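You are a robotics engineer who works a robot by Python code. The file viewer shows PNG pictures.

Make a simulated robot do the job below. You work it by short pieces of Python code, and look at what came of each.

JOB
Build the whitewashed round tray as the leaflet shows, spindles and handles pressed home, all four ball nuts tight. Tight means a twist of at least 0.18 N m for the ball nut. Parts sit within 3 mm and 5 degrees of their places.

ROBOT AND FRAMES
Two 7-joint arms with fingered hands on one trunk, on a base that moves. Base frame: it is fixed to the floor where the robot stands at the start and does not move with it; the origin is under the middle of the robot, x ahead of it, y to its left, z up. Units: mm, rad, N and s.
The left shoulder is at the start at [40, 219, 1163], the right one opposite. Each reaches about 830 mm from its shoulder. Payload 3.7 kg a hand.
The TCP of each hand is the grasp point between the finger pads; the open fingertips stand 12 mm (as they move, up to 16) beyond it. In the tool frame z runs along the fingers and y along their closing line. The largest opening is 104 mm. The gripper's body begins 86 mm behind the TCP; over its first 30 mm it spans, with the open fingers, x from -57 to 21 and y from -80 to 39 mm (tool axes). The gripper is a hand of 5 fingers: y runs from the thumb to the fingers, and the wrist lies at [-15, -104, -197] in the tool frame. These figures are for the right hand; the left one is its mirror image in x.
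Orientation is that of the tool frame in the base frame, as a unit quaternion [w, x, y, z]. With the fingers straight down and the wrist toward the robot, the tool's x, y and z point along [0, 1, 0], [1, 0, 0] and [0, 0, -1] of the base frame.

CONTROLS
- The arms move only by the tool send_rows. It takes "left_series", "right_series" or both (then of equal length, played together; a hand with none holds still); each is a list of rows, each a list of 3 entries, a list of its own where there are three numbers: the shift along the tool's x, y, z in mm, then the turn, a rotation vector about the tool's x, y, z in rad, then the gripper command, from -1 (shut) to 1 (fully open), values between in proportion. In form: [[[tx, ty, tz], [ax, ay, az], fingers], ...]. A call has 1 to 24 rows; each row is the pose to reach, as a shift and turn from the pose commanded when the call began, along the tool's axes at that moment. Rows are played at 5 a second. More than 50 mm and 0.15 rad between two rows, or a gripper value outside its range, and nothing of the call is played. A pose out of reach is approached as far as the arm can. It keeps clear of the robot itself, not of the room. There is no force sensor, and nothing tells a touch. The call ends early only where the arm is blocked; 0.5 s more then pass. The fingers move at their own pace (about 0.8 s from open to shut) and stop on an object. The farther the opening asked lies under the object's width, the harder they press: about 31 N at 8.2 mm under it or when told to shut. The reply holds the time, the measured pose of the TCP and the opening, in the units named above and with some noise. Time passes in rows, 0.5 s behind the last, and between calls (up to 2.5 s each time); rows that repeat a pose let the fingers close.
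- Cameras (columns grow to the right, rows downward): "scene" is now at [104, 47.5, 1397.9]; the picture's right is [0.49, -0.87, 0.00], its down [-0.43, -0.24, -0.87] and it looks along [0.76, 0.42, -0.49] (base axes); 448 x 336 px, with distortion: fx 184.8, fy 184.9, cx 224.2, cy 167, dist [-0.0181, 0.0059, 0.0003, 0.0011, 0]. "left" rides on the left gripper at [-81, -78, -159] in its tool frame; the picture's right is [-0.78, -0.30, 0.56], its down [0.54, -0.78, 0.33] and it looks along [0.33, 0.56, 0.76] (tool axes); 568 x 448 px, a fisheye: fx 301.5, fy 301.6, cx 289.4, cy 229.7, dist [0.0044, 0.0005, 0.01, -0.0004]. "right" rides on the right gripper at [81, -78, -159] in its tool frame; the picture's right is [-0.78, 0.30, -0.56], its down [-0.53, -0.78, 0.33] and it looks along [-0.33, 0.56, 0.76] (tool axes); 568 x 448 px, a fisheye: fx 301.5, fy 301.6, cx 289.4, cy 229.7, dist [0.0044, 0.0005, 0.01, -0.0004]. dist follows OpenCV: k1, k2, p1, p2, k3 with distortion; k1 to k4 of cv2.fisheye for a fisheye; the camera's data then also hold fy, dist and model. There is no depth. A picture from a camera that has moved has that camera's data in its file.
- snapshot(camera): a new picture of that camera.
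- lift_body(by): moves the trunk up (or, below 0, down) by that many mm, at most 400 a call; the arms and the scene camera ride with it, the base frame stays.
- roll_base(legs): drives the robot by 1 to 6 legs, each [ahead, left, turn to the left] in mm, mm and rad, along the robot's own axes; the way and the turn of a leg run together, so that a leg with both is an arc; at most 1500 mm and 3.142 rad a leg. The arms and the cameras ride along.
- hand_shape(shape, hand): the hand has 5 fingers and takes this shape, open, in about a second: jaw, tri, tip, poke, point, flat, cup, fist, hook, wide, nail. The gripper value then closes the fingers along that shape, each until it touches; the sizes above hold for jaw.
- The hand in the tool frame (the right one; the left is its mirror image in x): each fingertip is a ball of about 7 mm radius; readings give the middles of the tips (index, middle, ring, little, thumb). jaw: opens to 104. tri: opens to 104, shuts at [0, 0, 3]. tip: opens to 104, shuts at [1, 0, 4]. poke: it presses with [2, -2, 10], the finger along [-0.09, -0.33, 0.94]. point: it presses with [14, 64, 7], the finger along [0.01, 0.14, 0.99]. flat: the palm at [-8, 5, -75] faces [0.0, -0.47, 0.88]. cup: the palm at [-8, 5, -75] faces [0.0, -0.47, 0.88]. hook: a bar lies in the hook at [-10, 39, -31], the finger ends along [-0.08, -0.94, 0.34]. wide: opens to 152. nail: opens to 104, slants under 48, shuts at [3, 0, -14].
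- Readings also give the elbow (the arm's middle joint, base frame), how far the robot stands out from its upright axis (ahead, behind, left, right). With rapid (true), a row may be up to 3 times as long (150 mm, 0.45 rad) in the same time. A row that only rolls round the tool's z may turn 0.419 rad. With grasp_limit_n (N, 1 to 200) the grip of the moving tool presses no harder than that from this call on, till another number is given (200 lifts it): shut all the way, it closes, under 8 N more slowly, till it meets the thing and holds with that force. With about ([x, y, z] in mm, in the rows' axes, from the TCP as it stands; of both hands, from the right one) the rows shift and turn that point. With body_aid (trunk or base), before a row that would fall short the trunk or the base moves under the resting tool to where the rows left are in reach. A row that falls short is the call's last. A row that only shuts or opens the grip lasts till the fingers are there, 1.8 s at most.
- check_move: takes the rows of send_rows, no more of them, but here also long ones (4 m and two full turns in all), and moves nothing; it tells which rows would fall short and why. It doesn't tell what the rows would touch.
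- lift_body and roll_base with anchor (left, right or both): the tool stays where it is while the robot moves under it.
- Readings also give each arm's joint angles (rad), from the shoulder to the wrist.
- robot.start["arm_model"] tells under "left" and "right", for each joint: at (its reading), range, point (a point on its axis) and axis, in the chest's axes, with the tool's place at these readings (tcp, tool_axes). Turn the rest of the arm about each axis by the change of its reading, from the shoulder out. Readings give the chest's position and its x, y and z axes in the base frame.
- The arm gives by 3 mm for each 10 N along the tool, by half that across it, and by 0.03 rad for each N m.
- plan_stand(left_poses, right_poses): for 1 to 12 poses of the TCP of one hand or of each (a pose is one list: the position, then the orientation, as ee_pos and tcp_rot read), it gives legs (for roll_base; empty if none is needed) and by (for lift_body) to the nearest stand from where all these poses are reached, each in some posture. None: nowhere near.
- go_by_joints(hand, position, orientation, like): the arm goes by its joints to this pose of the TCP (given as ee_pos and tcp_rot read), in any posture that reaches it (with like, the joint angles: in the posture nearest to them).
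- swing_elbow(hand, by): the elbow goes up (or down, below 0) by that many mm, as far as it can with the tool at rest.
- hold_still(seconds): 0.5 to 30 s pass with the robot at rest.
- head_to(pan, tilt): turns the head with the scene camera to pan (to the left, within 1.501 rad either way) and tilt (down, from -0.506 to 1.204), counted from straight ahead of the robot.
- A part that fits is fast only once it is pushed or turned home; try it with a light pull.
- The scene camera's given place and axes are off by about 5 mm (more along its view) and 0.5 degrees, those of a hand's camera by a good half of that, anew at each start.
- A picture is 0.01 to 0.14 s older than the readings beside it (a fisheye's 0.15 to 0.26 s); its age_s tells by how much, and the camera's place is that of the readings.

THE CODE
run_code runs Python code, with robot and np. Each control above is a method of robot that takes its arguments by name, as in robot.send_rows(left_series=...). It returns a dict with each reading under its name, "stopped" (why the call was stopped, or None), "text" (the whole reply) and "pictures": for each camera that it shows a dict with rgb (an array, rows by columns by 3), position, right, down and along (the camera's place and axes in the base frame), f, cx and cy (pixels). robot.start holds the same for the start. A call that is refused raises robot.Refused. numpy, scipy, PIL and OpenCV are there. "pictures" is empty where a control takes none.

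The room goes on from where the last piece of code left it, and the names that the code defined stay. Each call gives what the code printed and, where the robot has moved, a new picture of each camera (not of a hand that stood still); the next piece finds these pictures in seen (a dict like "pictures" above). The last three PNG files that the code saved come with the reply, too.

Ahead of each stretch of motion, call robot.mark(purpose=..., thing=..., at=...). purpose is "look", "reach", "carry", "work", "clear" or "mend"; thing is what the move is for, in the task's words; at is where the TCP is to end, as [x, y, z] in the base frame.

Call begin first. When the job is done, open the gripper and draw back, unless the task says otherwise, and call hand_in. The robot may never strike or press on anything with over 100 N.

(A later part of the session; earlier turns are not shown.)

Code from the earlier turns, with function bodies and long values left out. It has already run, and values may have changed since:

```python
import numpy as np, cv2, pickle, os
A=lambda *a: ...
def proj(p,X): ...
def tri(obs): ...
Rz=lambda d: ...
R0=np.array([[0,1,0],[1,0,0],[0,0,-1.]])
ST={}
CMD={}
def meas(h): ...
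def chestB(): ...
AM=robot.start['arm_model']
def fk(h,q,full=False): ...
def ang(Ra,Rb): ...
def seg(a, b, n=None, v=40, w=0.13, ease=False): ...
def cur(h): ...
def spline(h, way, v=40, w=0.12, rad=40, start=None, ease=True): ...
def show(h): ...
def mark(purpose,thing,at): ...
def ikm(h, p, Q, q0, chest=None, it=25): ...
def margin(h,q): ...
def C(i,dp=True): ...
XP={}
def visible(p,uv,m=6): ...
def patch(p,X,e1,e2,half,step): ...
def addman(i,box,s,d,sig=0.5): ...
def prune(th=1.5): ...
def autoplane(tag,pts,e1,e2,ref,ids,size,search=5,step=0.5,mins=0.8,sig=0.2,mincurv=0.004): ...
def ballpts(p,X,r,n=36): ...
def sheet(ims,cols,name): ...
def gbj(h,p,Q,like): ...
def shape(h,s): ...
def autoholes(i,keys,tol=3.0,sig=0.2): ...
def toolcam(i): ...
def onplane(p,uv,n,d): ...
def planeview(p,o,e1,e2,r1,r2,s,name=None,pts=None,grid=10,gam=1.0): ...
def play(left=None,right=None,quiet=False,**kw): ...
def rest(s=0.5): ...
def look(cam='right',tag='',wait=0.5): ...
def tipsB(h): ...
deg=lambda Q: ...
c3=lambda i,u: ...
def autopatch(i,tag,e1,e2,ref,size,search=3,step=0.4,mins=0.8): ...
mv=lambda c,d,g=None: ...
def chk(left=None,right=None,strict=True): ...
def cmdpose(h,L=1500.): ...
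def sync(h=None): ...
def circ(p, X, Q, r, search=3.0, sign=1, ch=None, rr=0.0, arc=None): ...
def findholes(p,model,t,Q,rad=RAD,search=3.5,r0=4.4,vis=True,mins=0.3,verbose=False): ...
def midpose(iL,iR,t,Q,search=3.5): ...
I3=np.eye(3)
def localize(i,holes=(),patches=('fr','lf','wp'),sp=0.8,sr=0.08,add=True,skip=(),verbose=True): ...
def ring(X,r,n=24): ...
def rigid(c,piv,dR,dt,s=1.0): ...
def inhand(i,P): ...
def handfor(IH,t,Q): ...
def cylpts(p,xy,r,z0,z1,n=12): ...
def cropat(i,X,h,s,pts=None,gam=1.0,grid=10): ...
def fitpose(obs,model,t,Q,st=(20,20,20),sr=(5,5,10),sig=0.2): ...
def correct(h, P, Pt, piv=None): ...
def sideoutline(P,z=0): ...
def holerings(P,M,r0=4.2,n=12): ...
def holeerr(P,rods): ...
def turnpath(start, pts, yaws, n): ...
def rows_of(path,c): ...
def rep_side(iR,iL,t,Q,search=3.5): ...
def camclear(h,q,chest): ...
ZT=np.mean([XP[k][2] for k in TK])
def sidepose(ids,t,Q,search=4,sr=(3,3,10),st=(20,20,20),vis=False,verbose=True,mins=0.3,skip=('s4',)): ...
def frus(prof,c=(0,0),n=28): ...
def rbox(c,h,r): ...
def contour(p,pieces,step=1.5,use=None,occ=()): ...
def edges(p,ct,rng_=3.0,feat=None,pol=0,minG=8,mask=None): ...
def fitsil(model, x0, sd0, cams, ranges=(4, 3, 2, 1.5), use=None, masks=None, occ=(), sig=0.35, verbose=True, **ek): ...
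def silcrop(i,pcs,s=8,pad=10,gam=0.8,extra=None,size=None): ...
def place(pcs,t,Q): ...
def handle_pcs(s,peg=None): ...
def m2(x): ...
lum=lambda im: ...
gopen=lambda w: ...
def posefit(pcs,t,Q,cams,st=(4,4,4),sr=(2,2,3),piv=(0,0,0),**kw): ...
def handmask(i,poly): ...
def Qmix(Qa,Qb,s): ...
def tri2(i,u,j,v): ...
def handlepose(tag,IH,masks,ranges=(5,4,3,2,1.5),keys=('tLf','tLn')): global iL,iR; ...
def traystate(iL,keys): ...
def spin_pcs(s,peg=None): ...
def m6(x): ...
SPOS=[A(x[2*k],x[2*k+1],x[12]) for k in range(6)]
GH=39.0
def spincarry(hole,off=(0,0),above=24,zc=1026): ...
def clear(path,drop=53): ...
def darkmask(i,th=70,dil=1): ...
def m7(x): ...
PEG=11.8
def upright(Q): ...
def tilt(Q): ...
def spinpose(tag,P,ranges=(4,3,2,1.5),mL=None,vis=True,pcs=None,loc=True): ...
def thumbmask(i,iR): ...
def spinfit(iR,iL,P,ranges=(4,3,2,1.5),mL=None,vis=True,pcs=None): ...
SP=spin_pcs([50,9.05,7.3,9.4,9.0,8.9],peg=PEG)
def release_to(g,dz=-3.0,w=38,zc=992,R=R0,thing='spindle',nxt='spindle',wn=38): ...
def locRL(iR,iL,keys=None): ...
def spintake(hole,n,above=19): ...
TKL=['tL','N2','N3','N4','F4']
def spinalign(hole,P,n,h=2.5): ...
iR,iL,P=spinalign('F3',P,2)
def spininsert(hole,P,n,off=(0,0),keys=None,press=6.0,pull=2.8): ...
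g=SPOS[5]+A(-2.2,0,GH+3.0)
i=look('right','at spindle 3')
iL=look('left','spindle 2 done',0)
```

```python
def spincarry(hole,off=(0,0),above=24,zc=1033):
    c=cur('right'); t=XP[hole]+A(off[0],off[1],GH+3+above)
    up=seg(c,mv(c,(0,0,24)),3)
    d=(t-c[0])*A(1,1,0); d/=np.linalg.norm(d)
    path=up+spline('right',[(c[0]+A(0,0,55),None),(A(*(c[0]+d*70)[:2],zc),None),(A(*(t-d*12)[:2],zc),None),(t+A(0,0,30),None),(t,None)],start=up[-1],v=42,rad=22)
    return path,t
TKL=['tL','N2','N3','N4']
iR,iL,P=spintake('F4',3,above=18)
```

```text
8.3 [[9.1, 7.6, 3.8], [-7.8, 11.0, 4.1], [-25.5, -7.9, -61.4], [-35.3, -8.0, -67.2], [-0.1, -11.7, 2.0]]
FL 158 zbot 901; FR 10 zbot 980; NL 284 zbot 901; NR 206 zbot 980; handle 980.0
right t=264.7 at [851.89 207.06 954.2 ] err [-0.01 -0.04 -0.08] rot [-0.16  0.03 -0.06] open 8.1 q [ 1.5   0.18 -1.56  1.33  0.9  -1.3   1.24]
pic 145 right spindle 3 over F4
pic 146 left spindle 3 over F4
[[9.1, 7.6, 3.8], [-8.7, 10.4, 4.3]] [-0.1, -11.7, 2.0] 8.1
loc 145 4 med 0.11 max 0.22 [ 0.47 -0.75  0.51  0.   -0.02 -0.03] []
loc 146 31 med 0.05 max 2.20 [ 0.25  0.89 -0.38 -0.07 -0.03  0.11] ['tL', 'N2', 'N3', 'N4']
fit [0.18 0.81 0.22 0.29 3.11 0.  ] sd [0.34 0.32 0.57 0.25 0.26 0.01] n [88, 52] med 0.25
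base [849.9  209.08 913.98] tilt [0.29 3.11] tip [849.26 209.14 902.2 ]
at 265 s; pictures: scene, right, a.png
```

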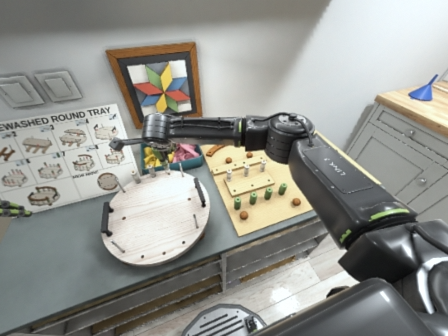

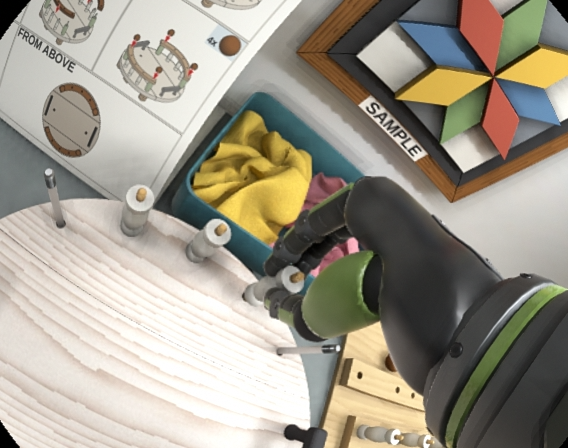

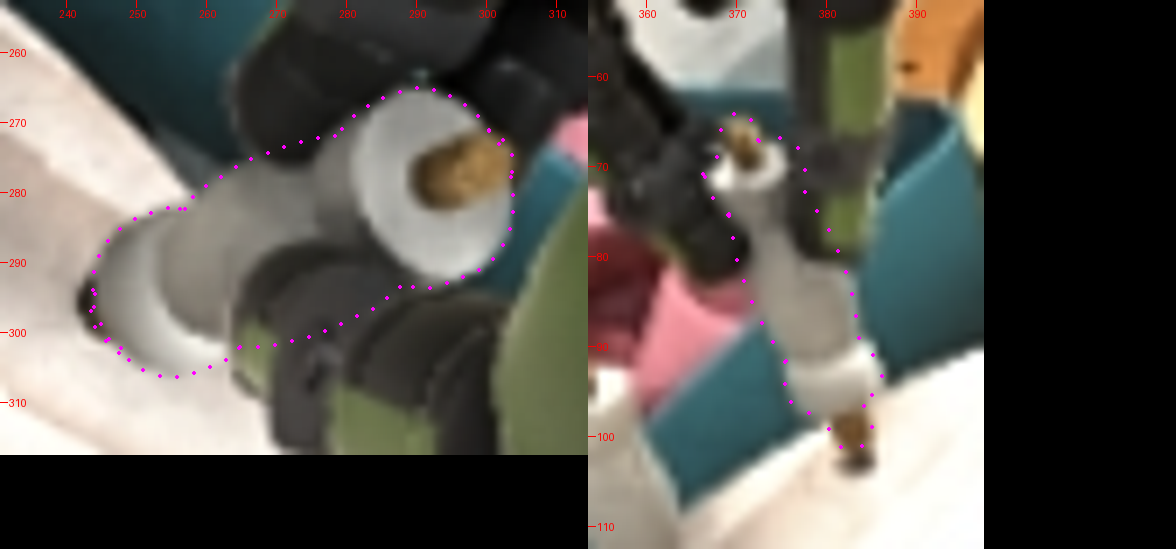

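```python
iR,iL,P=spinalign('F4',P,3)
silcrop(iR,place(SP[:4],XP['F2'],I3)+place(SP[:4],XP['F3'],I3),size=900,pad=15,gam=1.2).save('c.png')
```

```text
right t=266.7 at [852.86 205.41 948.8 ] err [-0.35  0.08 -0.14] rot [0.14 0.08 0.13] open 6.5 q [ 1.49  0.2  -1.6   1.38  0.83 -1.27  1.29]
pic 147 right spindle 3 at F4
pic 148 left spindle 3 at F4
[[9.1, 7.6, 3.8], [-8.7, 10.4, 4.3]] [0.7, -12.1, 2.7] 6.5
loc 147 4 med 0.06 max 0.07 [-0.38  0.37 -0.04  0.02  0.01  0.01] []
loc 148 31 med 0.05 max 2.10 [ 0.18  0.94 -0.44 -0.07 -0.02  0.11] ['tL', 'N2', 'N3', 'N4']
fit [ 1.03 -2.4  -1.5   1.37 -0.34 -0.  ] sd [0.36 0.32 0.55 0.26 0.27 0.01] n [84, 56] med 0.21
base [854.67 205.66 907.1 ] tilt [ 1.37 -0.34] tip [854.74 205.95 895.3 ]
hole [853.4  207.1  894.28] err [ 1.34 -1.15  1.02]
at 267 s; pictures: scene, right, a.png, b.png, c.png
```

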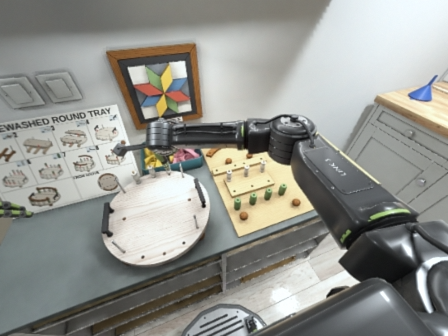

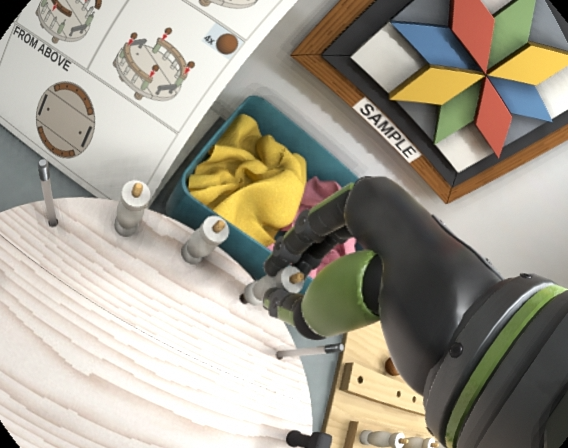

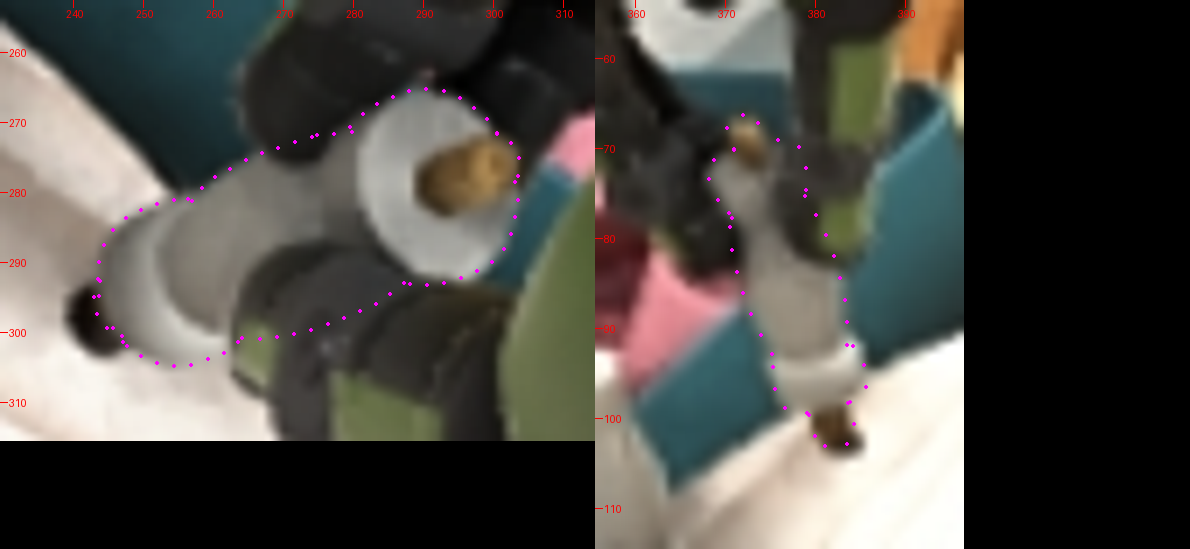

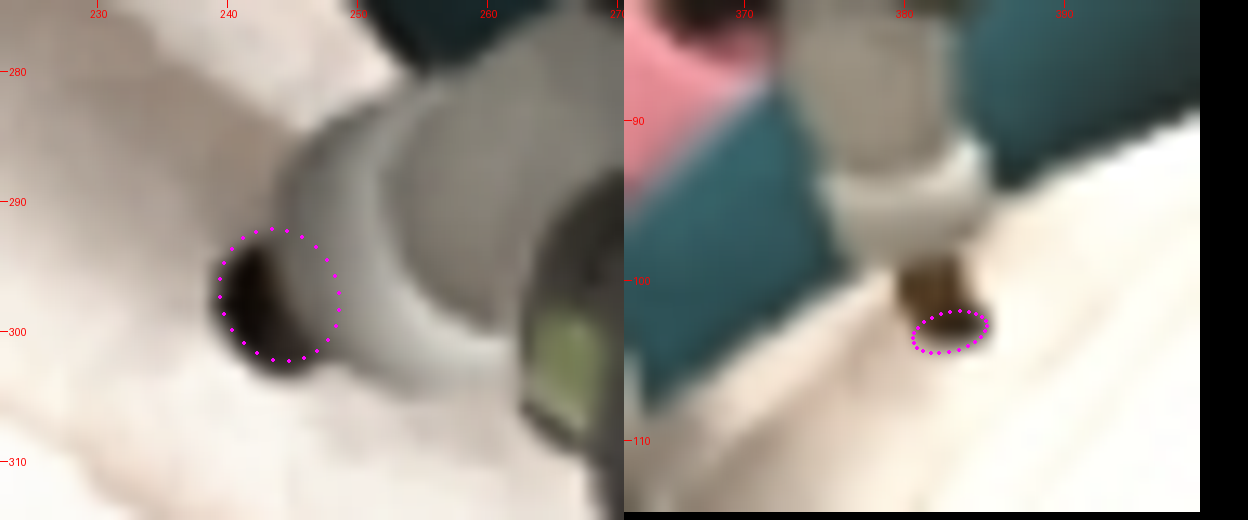

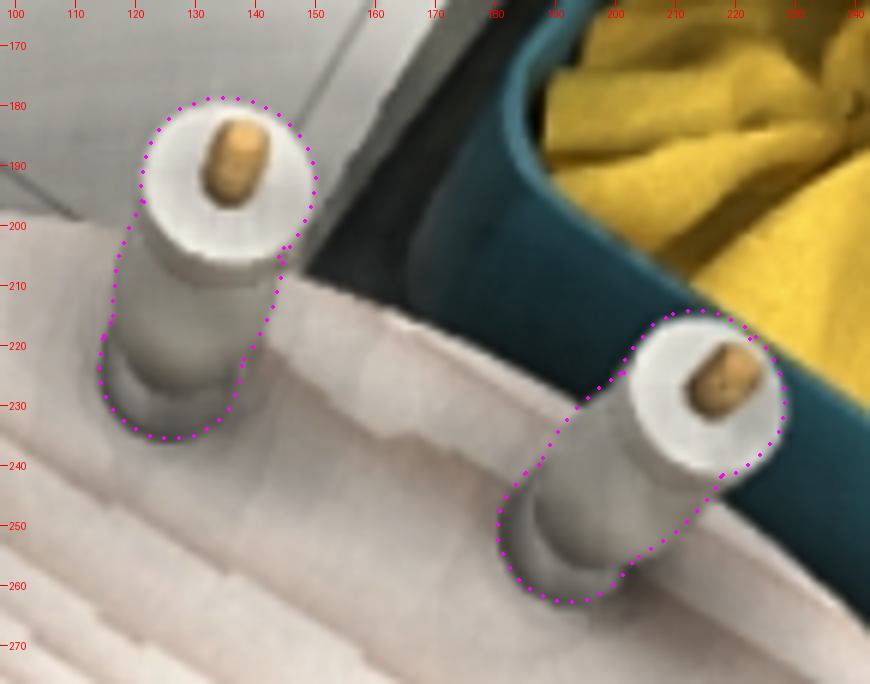

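```python
o=spininsert('F4',P,3,(-0.3,-0.15))
```

```text
right t=268.0 at [851.35 207.06 940.9 ] err [-0.54 -0.56 -0.84] rot [-0.02  0.36 -0.01] open 6.5 q [ 1.48  0.18 -1.61  1.35  0.83 -1.28  1.28]
right t=269.0 at [851.1  207.26 935.7 ] err [-0.79 -0.36  5.56] rot [ 0.21 -0.18  0.09] open 6.6 q [ 1.47  0.18 -1.61  1.35  0.81 -1.27  1.29]
give 5.707747961745099
pic 149 right spindle 3 pressed
pic 150 left spindle 3 pressed
[[9.1, 7.6, 3.8], [-8.7, 10.4, 4.3]] [0.7, -12.1, 2.7] 6.6
loc 149 3 med 0.05 max 0.16 [-0.61  1.16 -0.21  0.02  0.02  0.03] []
loc 150 31 med 0.05 max 2.12 [ 0.59  0.43 -1.09 -0.06  0.    0.05] ['tL', 'N2', 'N3', 'N4']
fit [-0.75 -0.22  0.14 -0.14  0.    0.  ] sd [0.36 0.32 0.53 0.26 0.29 0.01] n [76, 47] med 0.18
base [852.65 206.78 894.92] tilt [-0.14  0.  ] tip [852.65 206.75 883.12]
{'tL': [0.6, -0.3], 'N2': [-0.0, 0.0], 'N3': [0.0, 0.1], 'N4': [0.1, 0.1]}
right t=270.3 at [851.37 206.83 935.5 ] err [-0.52 -0.78 -3.14] rot [0.04 0.26 0.08] open 6.6 q [ 1.47  0.18 -1.61  1.35  0.81 -1.28  1.29]
pic 151 right spindle 3 pull
pic 152 left spindle 3 pull
[[9.1, 7.6, 3.8], [-8.7, 10.4, 4.3]] [0.7, -12.1, 2.7] 6.6
loc 151 3 med 0.13 max 0.21 [-0.08  0.97  0.02  0.04  0.    0.01] []
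loc 152 31 med 0.05 max 2.17 [ 0.16  0.56  0.4  -0.05 -0.04  0.03] ['tL', 'N2', 'N3', 'N4']
fit [ 0.41 -0.35 -1.57  0.22 -0.01  0.  ] sd [0.36 0.33 0.54 0.27 0.29 0.01] n [78, 49] med 0.21
base [853.07 206.58 895.36] tilt [ 0.08 -0.01] tip [853.07 206.59 883.56]
{'tL': [0.4, -0.1], 'N2': [-0.1, -0.0], 'N3': [-0.0, 0.1], 'N4': [0.1, 0.1]}
at 271 s; pictures: scene, right, a.png, b.png
```

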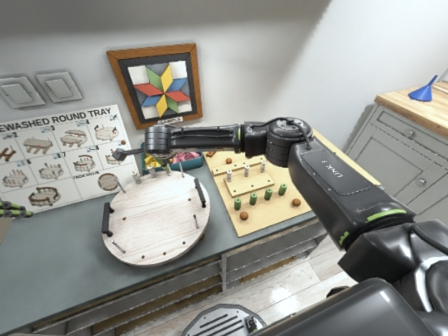

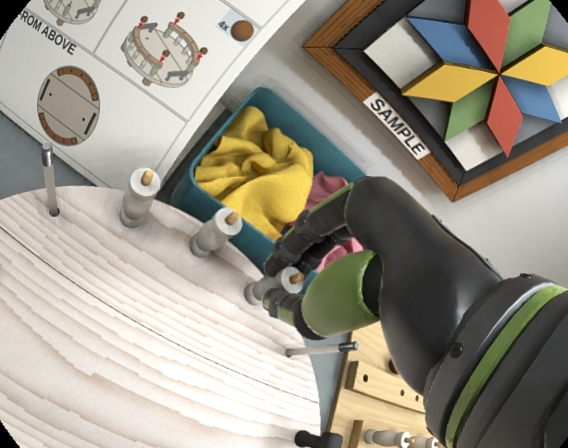

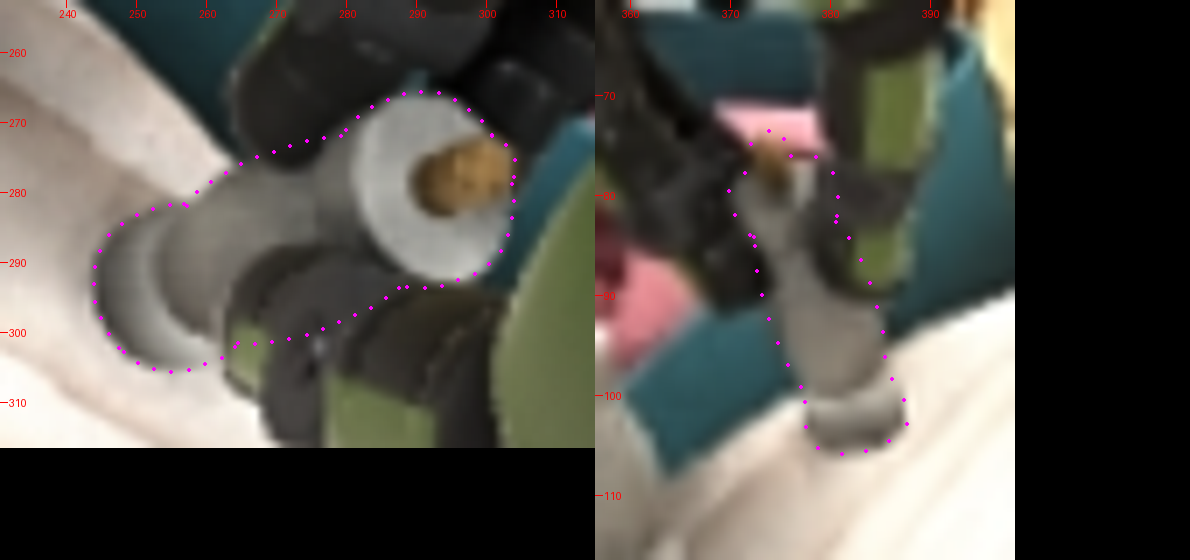

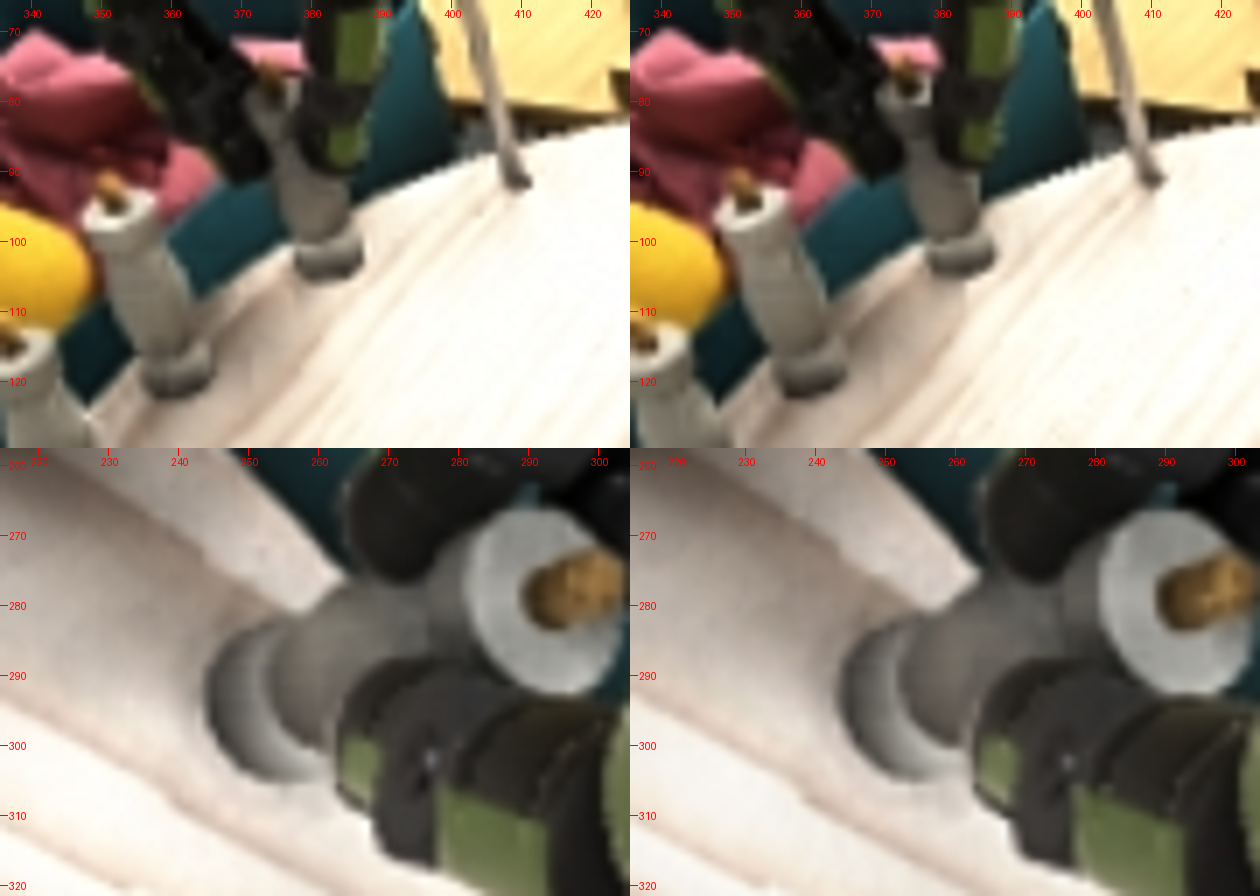

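```python
ch=chestB(); q=A(ST['right_joint angles']); print(ch[0],np.array(AM['right']['range']).T)
for k in ['N2','N3','N4']:
    for yaw in (-30,0,30):
        for z in (45,140):
            qq,ep,er=ikm('right',XP[k]+A(0,0,z),Rz(yaw)@R0,q,ch); print(k,yaw,z,qq,'%.1f %.1f m %.2f'%(ep,er,margin('right',qq)),(ch[0]+ch[1]@fk('right',qq,True)[2][3]).round())
c=cur('right')
for k in ['N2','N3','N4']:
    chk(right=spline('right',[(A(800,200,1030),R0),(A(776,-140,1030),R0),(XP[k]+A(0,0,140),R0),(XP[k]+A(0,0,36),R0)]),strict=False)
```

```text
[ 254.53  194.83 1186.7 ] [[-1.15 -0.4  -2.57  0.03 -2.86 -2.01 -3.  ]
 [ 2.97  2.57  2.57  2.51  2.86  2.01  3.  ]]
N2 -30 45 [ 1.87 -0.06 -1.95  2.1   1.33 -1.65  2.67] 0.1 0.0 m 0.33 [ 595.   11. 1274.]
N2 -30 140 [ 2.22 -0.01 -1.86  2.1   1.63 -1.55  2.53] 0.0 0.0 m 0.39 [ 549.   -3. 1373.]
N2 0 45 [ 1.75  0.14 -1.9   2.28  0.97 -1.59  2.2 ] 0.0 0.0 m 0.24 [ 604.  -54. 1238.]
N2 0 140 [ 2.09  0.18 -1.79  2.28  1.32 -1.47  2.12] 0.0 0.0 m 0.23 [ 568.  -66. 1340.]
N2 30 45 [ 1.5   0.41 -1.71  2.35  0.75 -1.42  1.49] 0.0 0.0 m 0.17 [ 588. -137. 1162.]
N2 30 140 [ 1.86  0.42 -1.64  2.35  1.14 -1.33  1.51] 0.1 0.0 m 0.16 [ 577. -139. 1272.]
N3 -30 45 [ 1.84 -0.22 -1.9   1.94  1.38 -1.68  2.66] 0.1 0.0 m 0.18 [ 588.   61. 1263.]
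N3 -30 140 [ 2.2  -0.18 -1.81  1.94  1.68 -1.58  2.53] 0.1 0.0 m 0.22 [ 544.   48. 1365.]
N3 0 45 [ 1.75 -0.05 -1.87  2.14  1.04 -1.6   2.24] 0.2 0.0 m 0.36 [ 604.    6. 1239.]
N3 0 140 [ 2.1  -0.   -1.75  2.14  1.37 -1.48  2.16] 0.1 0.0 m 0.37 [ 568.   -6. 1344.]
N3 30 45 [ 1.56  0.2  -1.75  2.24  0.79 -1.43  1.62] 0.2 0.0 m 0.27 [ 606.  -70. 1179.]
N3 30 140 [ 1.91  0.21 -1.66  2.24  1.16 -1.33  1.62] 0.2 0.0 m 0.27 [ 589.  -74. 1289.]
N4 -30 45 [ 1.77 -0.34 -1.86  1.71  1.35 -1.73  2.55] 0.1 0.0 m 0.06 [ 580.   97. 1240.]
N4 -30 140 [ 2.14 -0.31 -1.78  1.71  1.66 -1.64  2.45] 0.1 0.0 m 0.09 [ 544.   89. 1342.]
N4 0 45 [ 1.7  -0.17 -1.82  1.93  1.04 -1.62  2.15] 0.1 0.0 m 0.23 [ 599.   46. 1222.]
N4 0 140 [ 2.06 -0.15 -1.73  1.93  1.37 -1.5   2.1 ] 0.1 0.0 m 0.26 [ 569.   38. 1329.]
N4 30 45 [ 1.54  0.04 -1.72  2.05  0.82 -1.43  1.58] 0.2 0.0 m 0.44 [ 609.  -20. 1174.]
N4 30 140 [ 1.89  0.05 -1.65  2.06  1.17 -1.33  1.59] 0.1 0.0 m 0.45 [ 594.  -23. 1285.]
check: every row is in reach
check: every row is in reach
check: every row is in reach
at 271 s; pictures: scene
```

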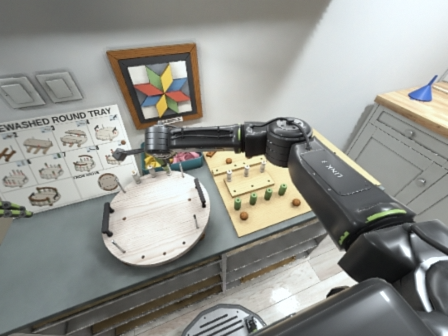

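```python
g=SPOS[2]+A(-1.8,0,GH+2.6)
def release_to(g,dz=-3.0,w=38,zc=996,R=R0,thing='spindle',nxt='spindle',wn=38,rise=45):
    c=cur('right'); a=mv(c,(0,0,dz)); b=(a[0],a[1],gopen(w))
    mark('clear',thing,a[0]+A(0,0,40)); play(right=[a,b],quiet=True)
    d=(g-a[0])*A(1,1,0); d/=np.linalg.norm(d)
    path=spline('right',[(a[0]+A(0,0,rise),a[1]),(A(*(a[0]+d*12)[:2],zc),Qmix(a[1],R,.3)),(A(*(g-d*50)[:2],zc),R,gopen(wn)),(g+A(0,0,42),R),(g+A(0,0,20),R)],v=42,rad=20)
    path+=seg(path[-1],(g,R,gopen(wn)),2)
    clear(path,11); chk(right=path); mark('reach',nxt,g); play(right=path)
release_to(g,dz=-3.0)
i=look('right','at spindle 4'); iL=look('left','spindle 3 done',0); print(tipsB('right')[[0,1,4]])
localize(i,['g1','g2','g3','g4','a1','a2','a3','a4','a5'],patches=()); localize(iL,['tL','N2','N3','N4'],patches=('lf','wp'),add=False); print(traystate(iL,['N2','N3','N4','tL']))
sheet([silcrop(i,place(SP[:4],SPOS[2],I3),size=600,pad=40),silcrop(iL,sum([place(SP[:4],XP[k],I3) for k in('F2','F3','F4')],[]),size=700,pad=15,gam=1.2)],2,'a.png')
```

```text
FL 158 zbot 945; FR 18 zbot 985; NL 284 zbot 945; NR 222 zbot 985; handle 985.0
right t=276.5 at [ 774.64 -140.11  904.3 ] err [0.35 1.35 0.25] rot [-0.35 -0.1   0.1 ] open 38.3 q [ 1.38  1.17 -1.61  1.81  0.96 -0.9   0.85]
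pic 153 right at spindle 4
pic 154 left spindle 3 done
[[ 800.31 -131.99  898.24]
 [ 800.74 -149.79  898.17]
 [ 746.73 -140.97  899.2 ]]
loc 153 7 med 0.12 max 0.17 [ 0.25 -0.1   0.39  0.   -0.03  0.01] ['g2', 'g3', 'a1', 'a2', 'a3', 'a4', 'a5']
loc 154 31 med 0.08 max 2.14 [-0.29 -0.32  0.32  0.07 -0.03 -0.05] ['tL', 'N2', 'N3', 'N4']
{'N2': [0.1, 0.1], 'N3': [-0.0, 0.1], 'N4': [-0.0, 0.1], 'tL': [0.4, -0.3]}
at 277 s; pictures: scene, right, a.png
```

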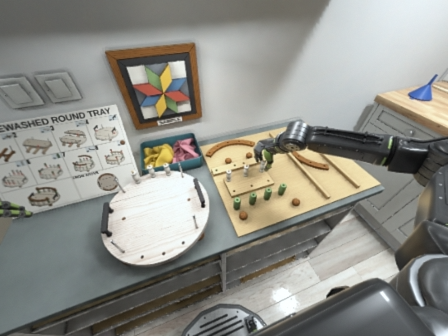

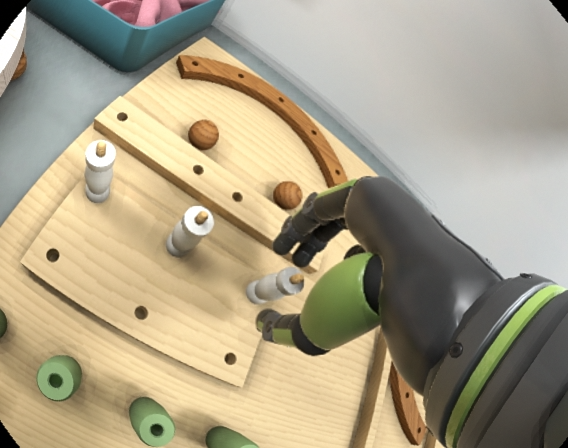

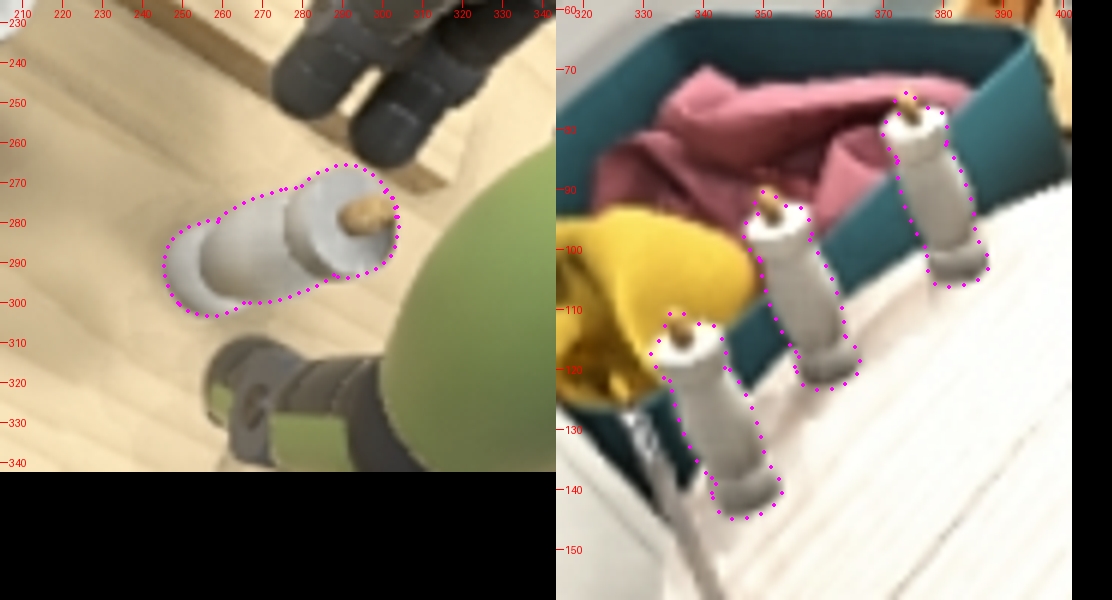

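```python
TKL=['tL','N3','N4']
def locRL(iR,iL,keys=None):
    keys=keys or TKL
    localize(iR,keys+['tR','g1','g2'],patches=('lf',),add=False); localize(iL,[k for k in keys if k!='tR'],patches=('lf','wp'),add=False)
iR,iL,P=spintake('N2',4,above=18)
```

```text
8.7 [[9.2, 8.0, 3.7], [-8.9, 11.0, 3.7], [-24.8, -7.0, -57.4], [-36.0, -7.5, -63.4], [-0.5, -12.8, 3.5]]
FL 286 zbot 901; FR 188 zbot 980; NL 159 zbot 901; NR 5 zbot 980; handle 980.0
right t=282.6 at [583.78 209.29 953.9 ] err [ 0.68  2.29 -0.38] rot [-0.19  0.28 -0.06] open 7.1 q [ 1.67  0.18 -1.77  2.29  0.97 -1.71  2.11]
pic 155 right spindle 4 over N2
pic 156 left spindle 4 over N2
[[9.2, 8.0, 3.7], [-8.1, 10.9, 4.2]] [0.0, -11.8, 3.3] 7.1
loc 155 3 med 0.18 max 0.21 [-0.38  0.64  0.07  0.03  0.    0.03] ['tL', 'N3', 'N4']
loc 156 30 med 0.05 max 2.16 [ 0.18  0.32  0.29 -0.06 -0.04  0.03] ['tL', 'N3', 'N4']
fit [ 1.59 -2.12 -0.57  2.66  3.48  0.  ] sd [0.15 0.18 0.26 0.25 0.23 0.01] n [87, 73] med 0.30
base [582.94 210.03 912.95] tilt [2.66 3.47] tip [582.22 210.58 901.18]
at 283 s; pictures: scene, right, a.png
```

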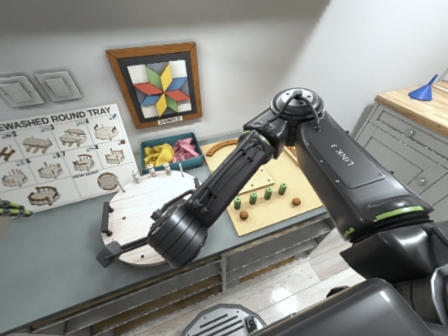

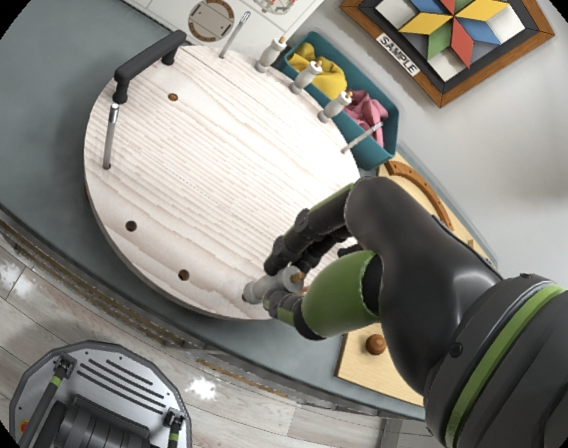

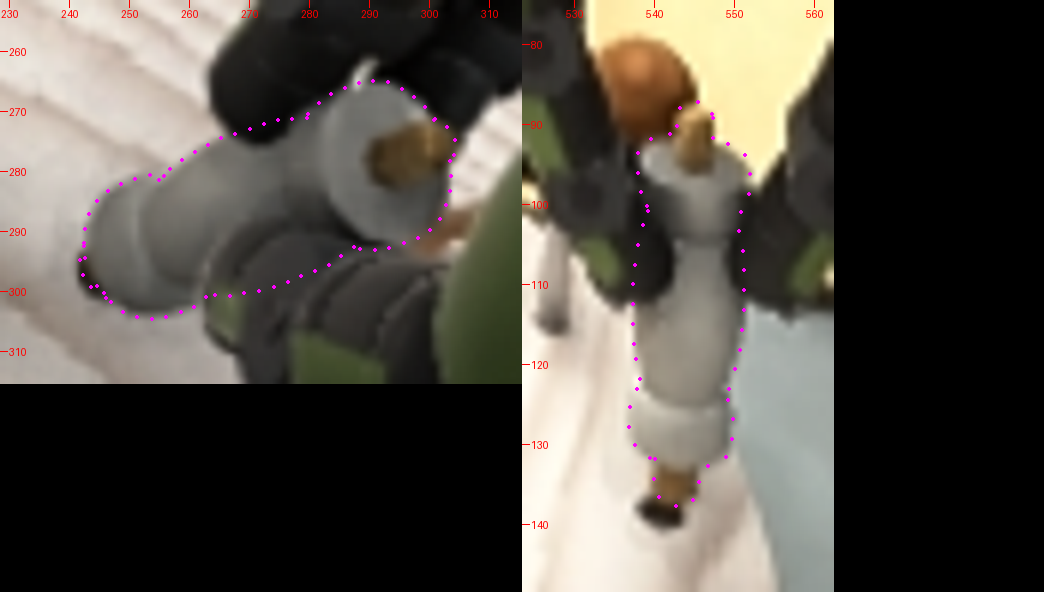

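```python
iR,iL,P=spinalign('N2',P,4)
```

```text
right t=284.4 at [581.82 205.87 949.3 ] err [-0.43 -0.02 -0.65] rot [0.07 0.17 0.19] open 7.1 q [ 1.67  0.13 -1.81  2.29  0.94 -1.77  2.15]
pic 157 right spindle 4 at N2
pic 158 left spindle 4 at N2
[[9.2, 8.0, 3.7], [-8.1, 10.9, 4.2]] [0.0, -11.8, 3.3] 7.1
loc 157 3 med 0.17 max 0.37 [-0.12  1.    0.39  0.03 -0.01  0.05] ['tL', 'N3', 'N4']
loc 158 30 med 0.05 max 2.10 [ 0.16  0.32  0.27 -0.05 -0.03  0.04] ['tL', 'N3', 'N4']
fit [-0.65 -0.56  0.89 -0.1  -0.25  0.  ] sd [0.16 0.19 0.26 0.24 0.22 0.01] n [88, 68] med 0.27
base [584.13 206.37 909.47] tilt [-0.1  -0.25] tip [584.18 206.35 897.67]
hole [584.6  207.   894.28] err [-0.42 -0.65  3.39]
at 285 s; pictures: scene, right, a.png, b.png
```

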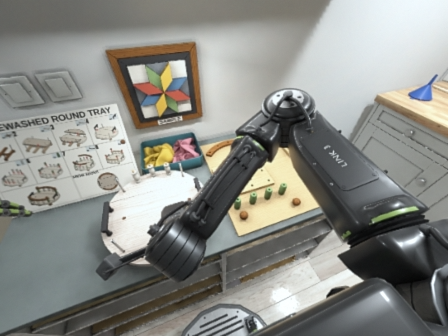

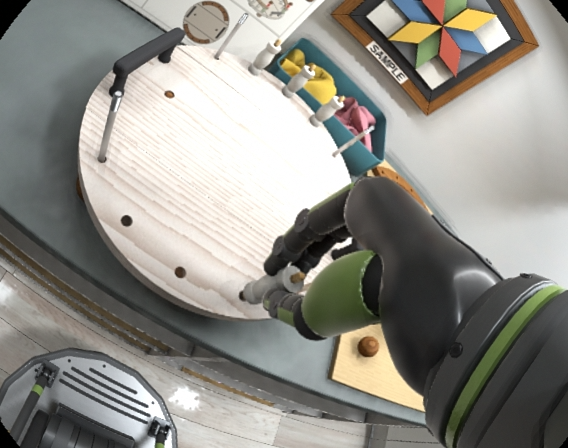

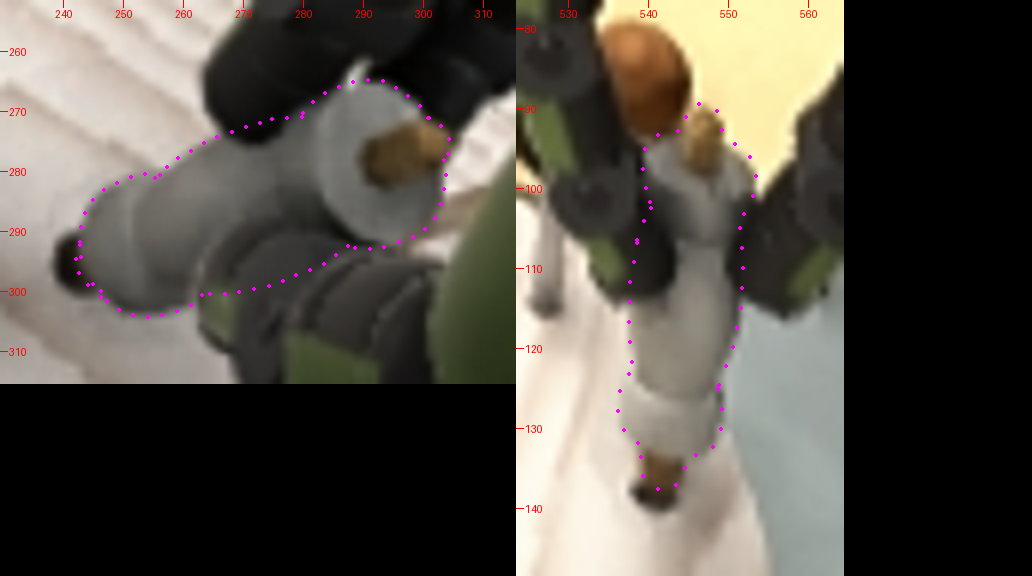

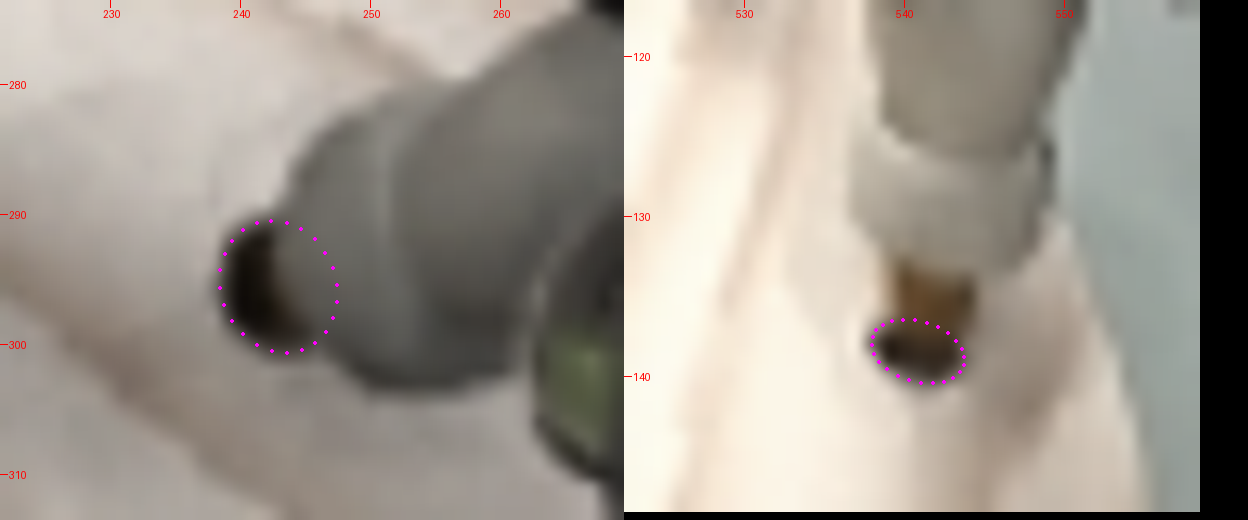

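```python
o=spininsert('N2',P,4,(0.1,0.15),pull=2.4)
```

```text
right t=285.8 at [583.75 207.27 938.9 ] err [ 0.75  0.67 -1.47] rot [-0.03 -0.08  0.19] open 5.9 q [ 1.65  0.12 -1.83  2.29  0.91 -1.76  2.16]
right t=287.0 at [583.3  206.37 934.9 ] err [ 0.3  -0.23  6.13] rot [ 0.14 -0.52  0.04] open 6.5 q [ 1.64  0.12 -1.85  2.28  0.88 -1.77  2.17]
give 6.779229018629621
pic 159 right spindle 4 pressed
pic 160 left spindle 4 pressed
[[8.1, 7.9, 4.2], [-9.1, 9.7, 4.3]] [0.0, -11.6, 3.3] 6.5
loc 159 3 med 0.25 max 0.26 [-0.71 -0.58  0.34 -0.   -0.01 -0.02] ['tL', 'N3', 'N4']
loc 160 30 med 0.05 max 2.11 [-0.06  0.87 -0.65 -0.02 -0.    0.04] ['tL', 'N3', 'N4']
fit [-0.1   0.69  0.59 -0.66  0.2  -0.  ] sd [0.18 0.21 0.28 0.27 0.23 0.01] n [80, 60] med 0.28
base [584.36 207.23 895.37] tilt [-0.66  0.2 ] tip [584.32 207.09 883.58]
{'tL': [0.6, -0.3], 'N3': [-0.0, 0.1], 'N4': [0.1, 0.1]}
right t=288.5 at [583.77 205.65 936.4 ] err [ 0.77 -0.95 -1.55] rot [0.   0.08 0.03] open 7.1 q [ 1.64  0.12 -1.84  2.29  0.9  -1.77  2.16]
pic 161 right spindle 4 pull
pic 162 left spindle 4 pull
[[8.5, 9.3, 3.9], [-8.8, 10.3, 4.3]] [0.0, -11.6, 3.3] 7.3
loc 161 3 med 0.15 max 0.22 [-0.32  0.45 -0.25  0.01  0.01  0.02] ['tL', 'N3', 'N4']
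loc 162 30 med 0.07 max 2.21 [-0.2  -0.23 -1.43 -0.01 -0.15 -0.07] ['tL', 'N3', 'N4']
fit [ 0.16 -0.43 -2.11  0.49  0.75  0.  ] sd [0.17 0.18 0.26 0.24 0.23 0.01] n [85, 64] med 0.22
base [584.01 207.14 895.27] tilt [-0.17  0.94] tip [583.81 207.11 883.47]
{'tL': [0.1, 0.1], 'N3': [0.2, -0.1], 'N4': [0.3, -0.0]}
at 289 s; pictures: scene, right, a.png, b.png
```

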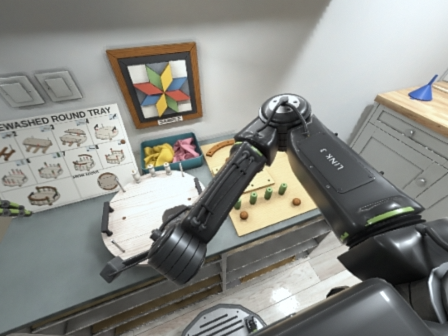

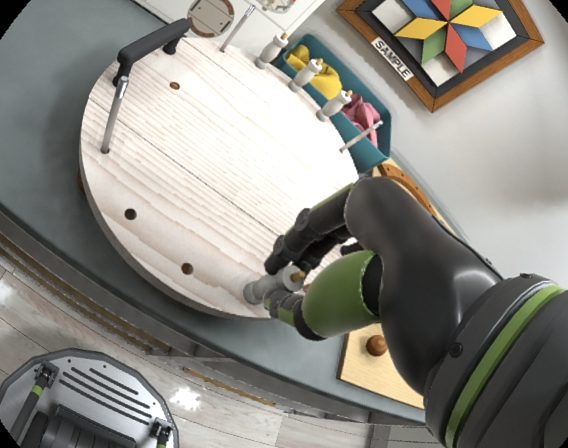

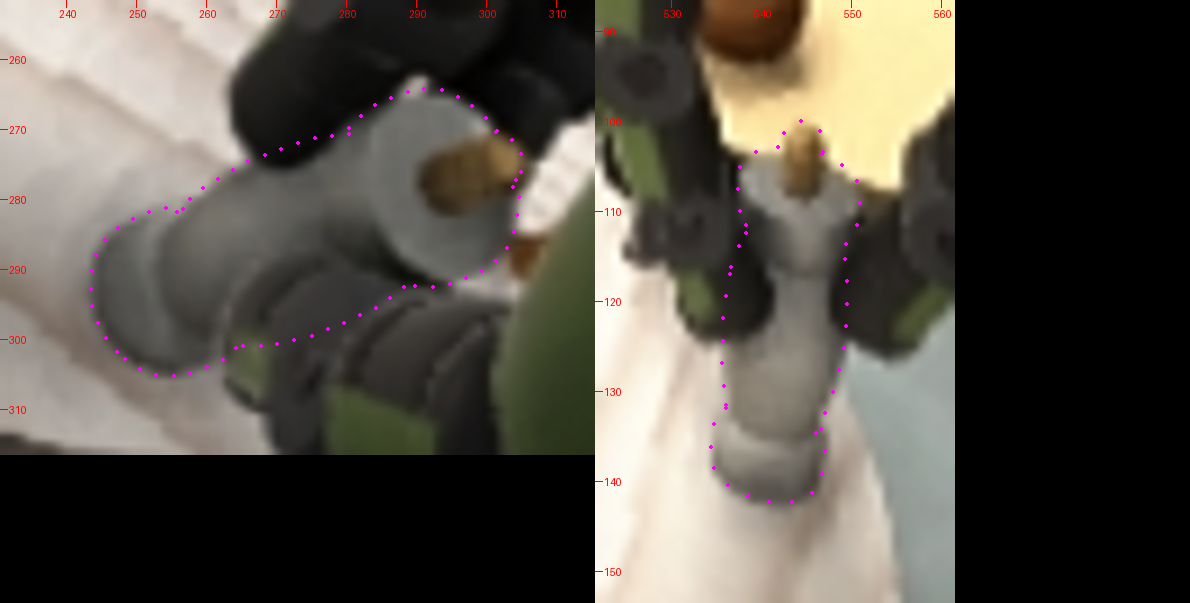

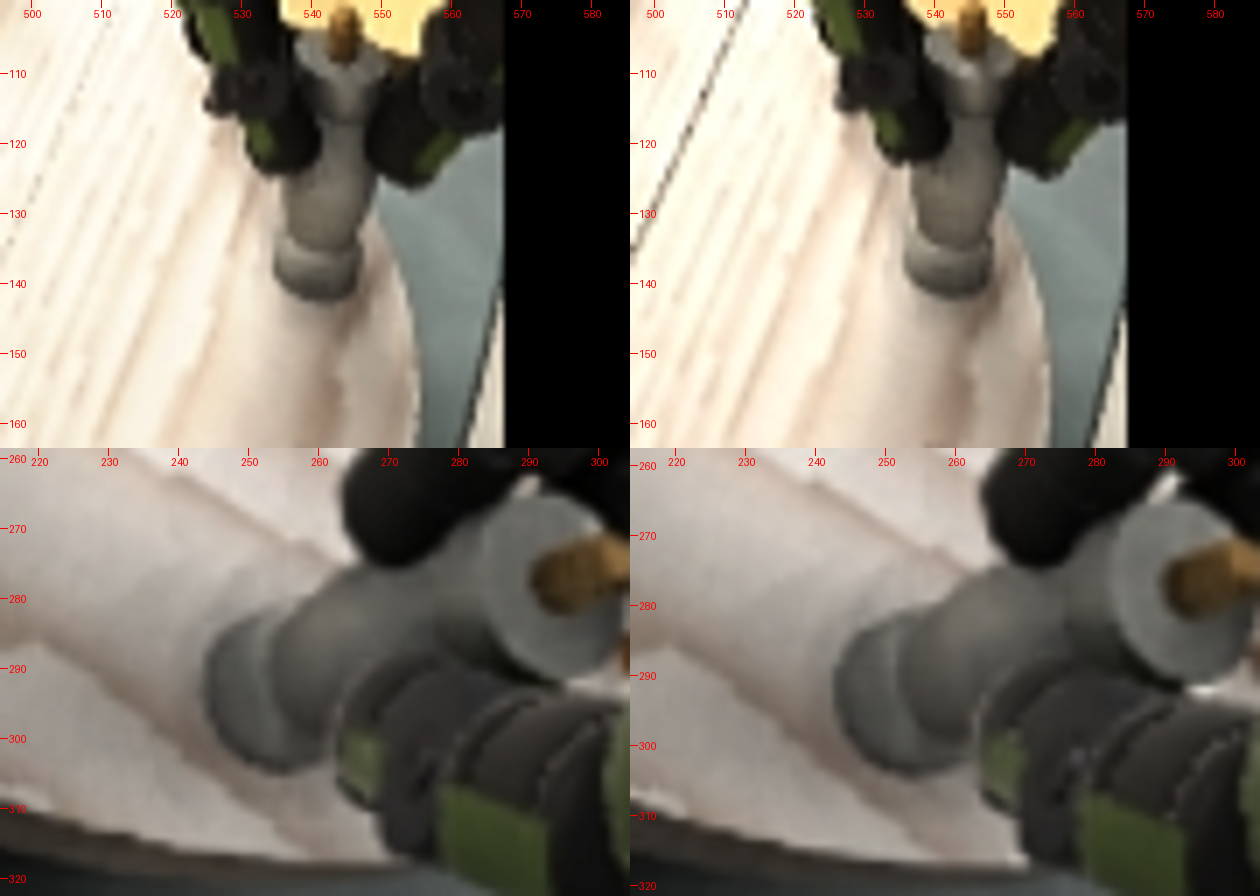

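```python
g=SPOS[1]+A(-1.8,0,GH+2.6)
release_to(g,dz=-2.4)
i=look('right','at spindle 5'); iL=look('left','spindle 4 done',0); print(tipsB('right')[[0,1,4]])
localize(i,['g1','g2','g3','g4','a1','a2','a3','a4','a5'],patches=()); localize(iL,['tL','N3','N4'],patches=('lf','wp'),add=False); print(traystate(iL,['N3','N4','tL']))
sheet([silcrop(i,place(SP[:4],SPOS[1],I3),size=600,pad=40),silcrop(iL,sum([place(SP[:4],XP[k],I3) for k in('N2',)],[]),size=700,pad=15,gam=1.2)],2,'a.png')
for k in (3,4,5):
    ob=[]
    for j in (133,143,153,i):
        if (k==4 and j==133) or (k==5 and j<150): continue
        if not visible(C(j),proj(C(j),SPOS[k]),8): continue
        c=circ(C(j),SPOS[k],I3,4.5,3,rr=1)
        if c and c['score']>.5: ob.append((C(j),c['uv'])); print(j,c['X'],round(c['r'],2))
    if len(ob)>1: print(k,tri(ob))
```

```text
FL 286 zbot 968; FR 172 zbot 985; NL 159 zbot 944; NR 1 zbot 985; handle 985.0
right t=294.4 at [774.2 -71.5 905.1] err [-0.07  0.06  1.05] rot [0.09 0.06 0.03] open 37.6 q [ 1.59  1.02 -1.87  1.89  0.89 -0.94  1.14]
pic 163 right at spindle 5
pic 164 left spindle 4 done
[[800.58 -63.02 901.35]
 [800.79 -81.22 901.77]
 [747.09 -72.05 902.65]]
loc 163 6 med 0.10 max 0.40 [-0.4   0.07  0.54 -0.01 -0.01 -0.08] ['g1', 'g2', 'a1', 'a2', 'a3', 'a4']
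loc 164 30 med 0.06 max 2.18 [ 0.64  0.27 -0.61 -0.04 -0.05  0.1 ] ['tL', 'N3', 'N4']
{'N3': [0.2, 0.1], 'N4': [0.4, 0.2], 'tL': [0.3, -0.2]}
133 [720.77  -1.62 862.45] 4.2
143 [720.95  -1.37 862.45] 4.29
153 [720.77  -1.59 862.45] 4.32
163 [720.68  -1.65 862.45] 4.31
3 (array([720.66,  -1.61, 862.92]), array([0.11, 0.19, 0.17, 0.08]))
143 [720.95 -71.43 862.45] 4.25
153 [720.84 -71.5  862.45] 4.35
163 [720.75 -71.68 862.45] 4.23
4 (array([720.71, -71.43, 863.08]), array([0.05, 0.08, 0.06]))
153 [ 720.75 -141.63  862.45] 4.29
163 [ 720.76 -141.45  862.45] 4.16
5 (array([ 720.83, -141.85,  861.91]), array([0.01, 0.  ]))
at 295 s; pictures: scene, right, a.png
```

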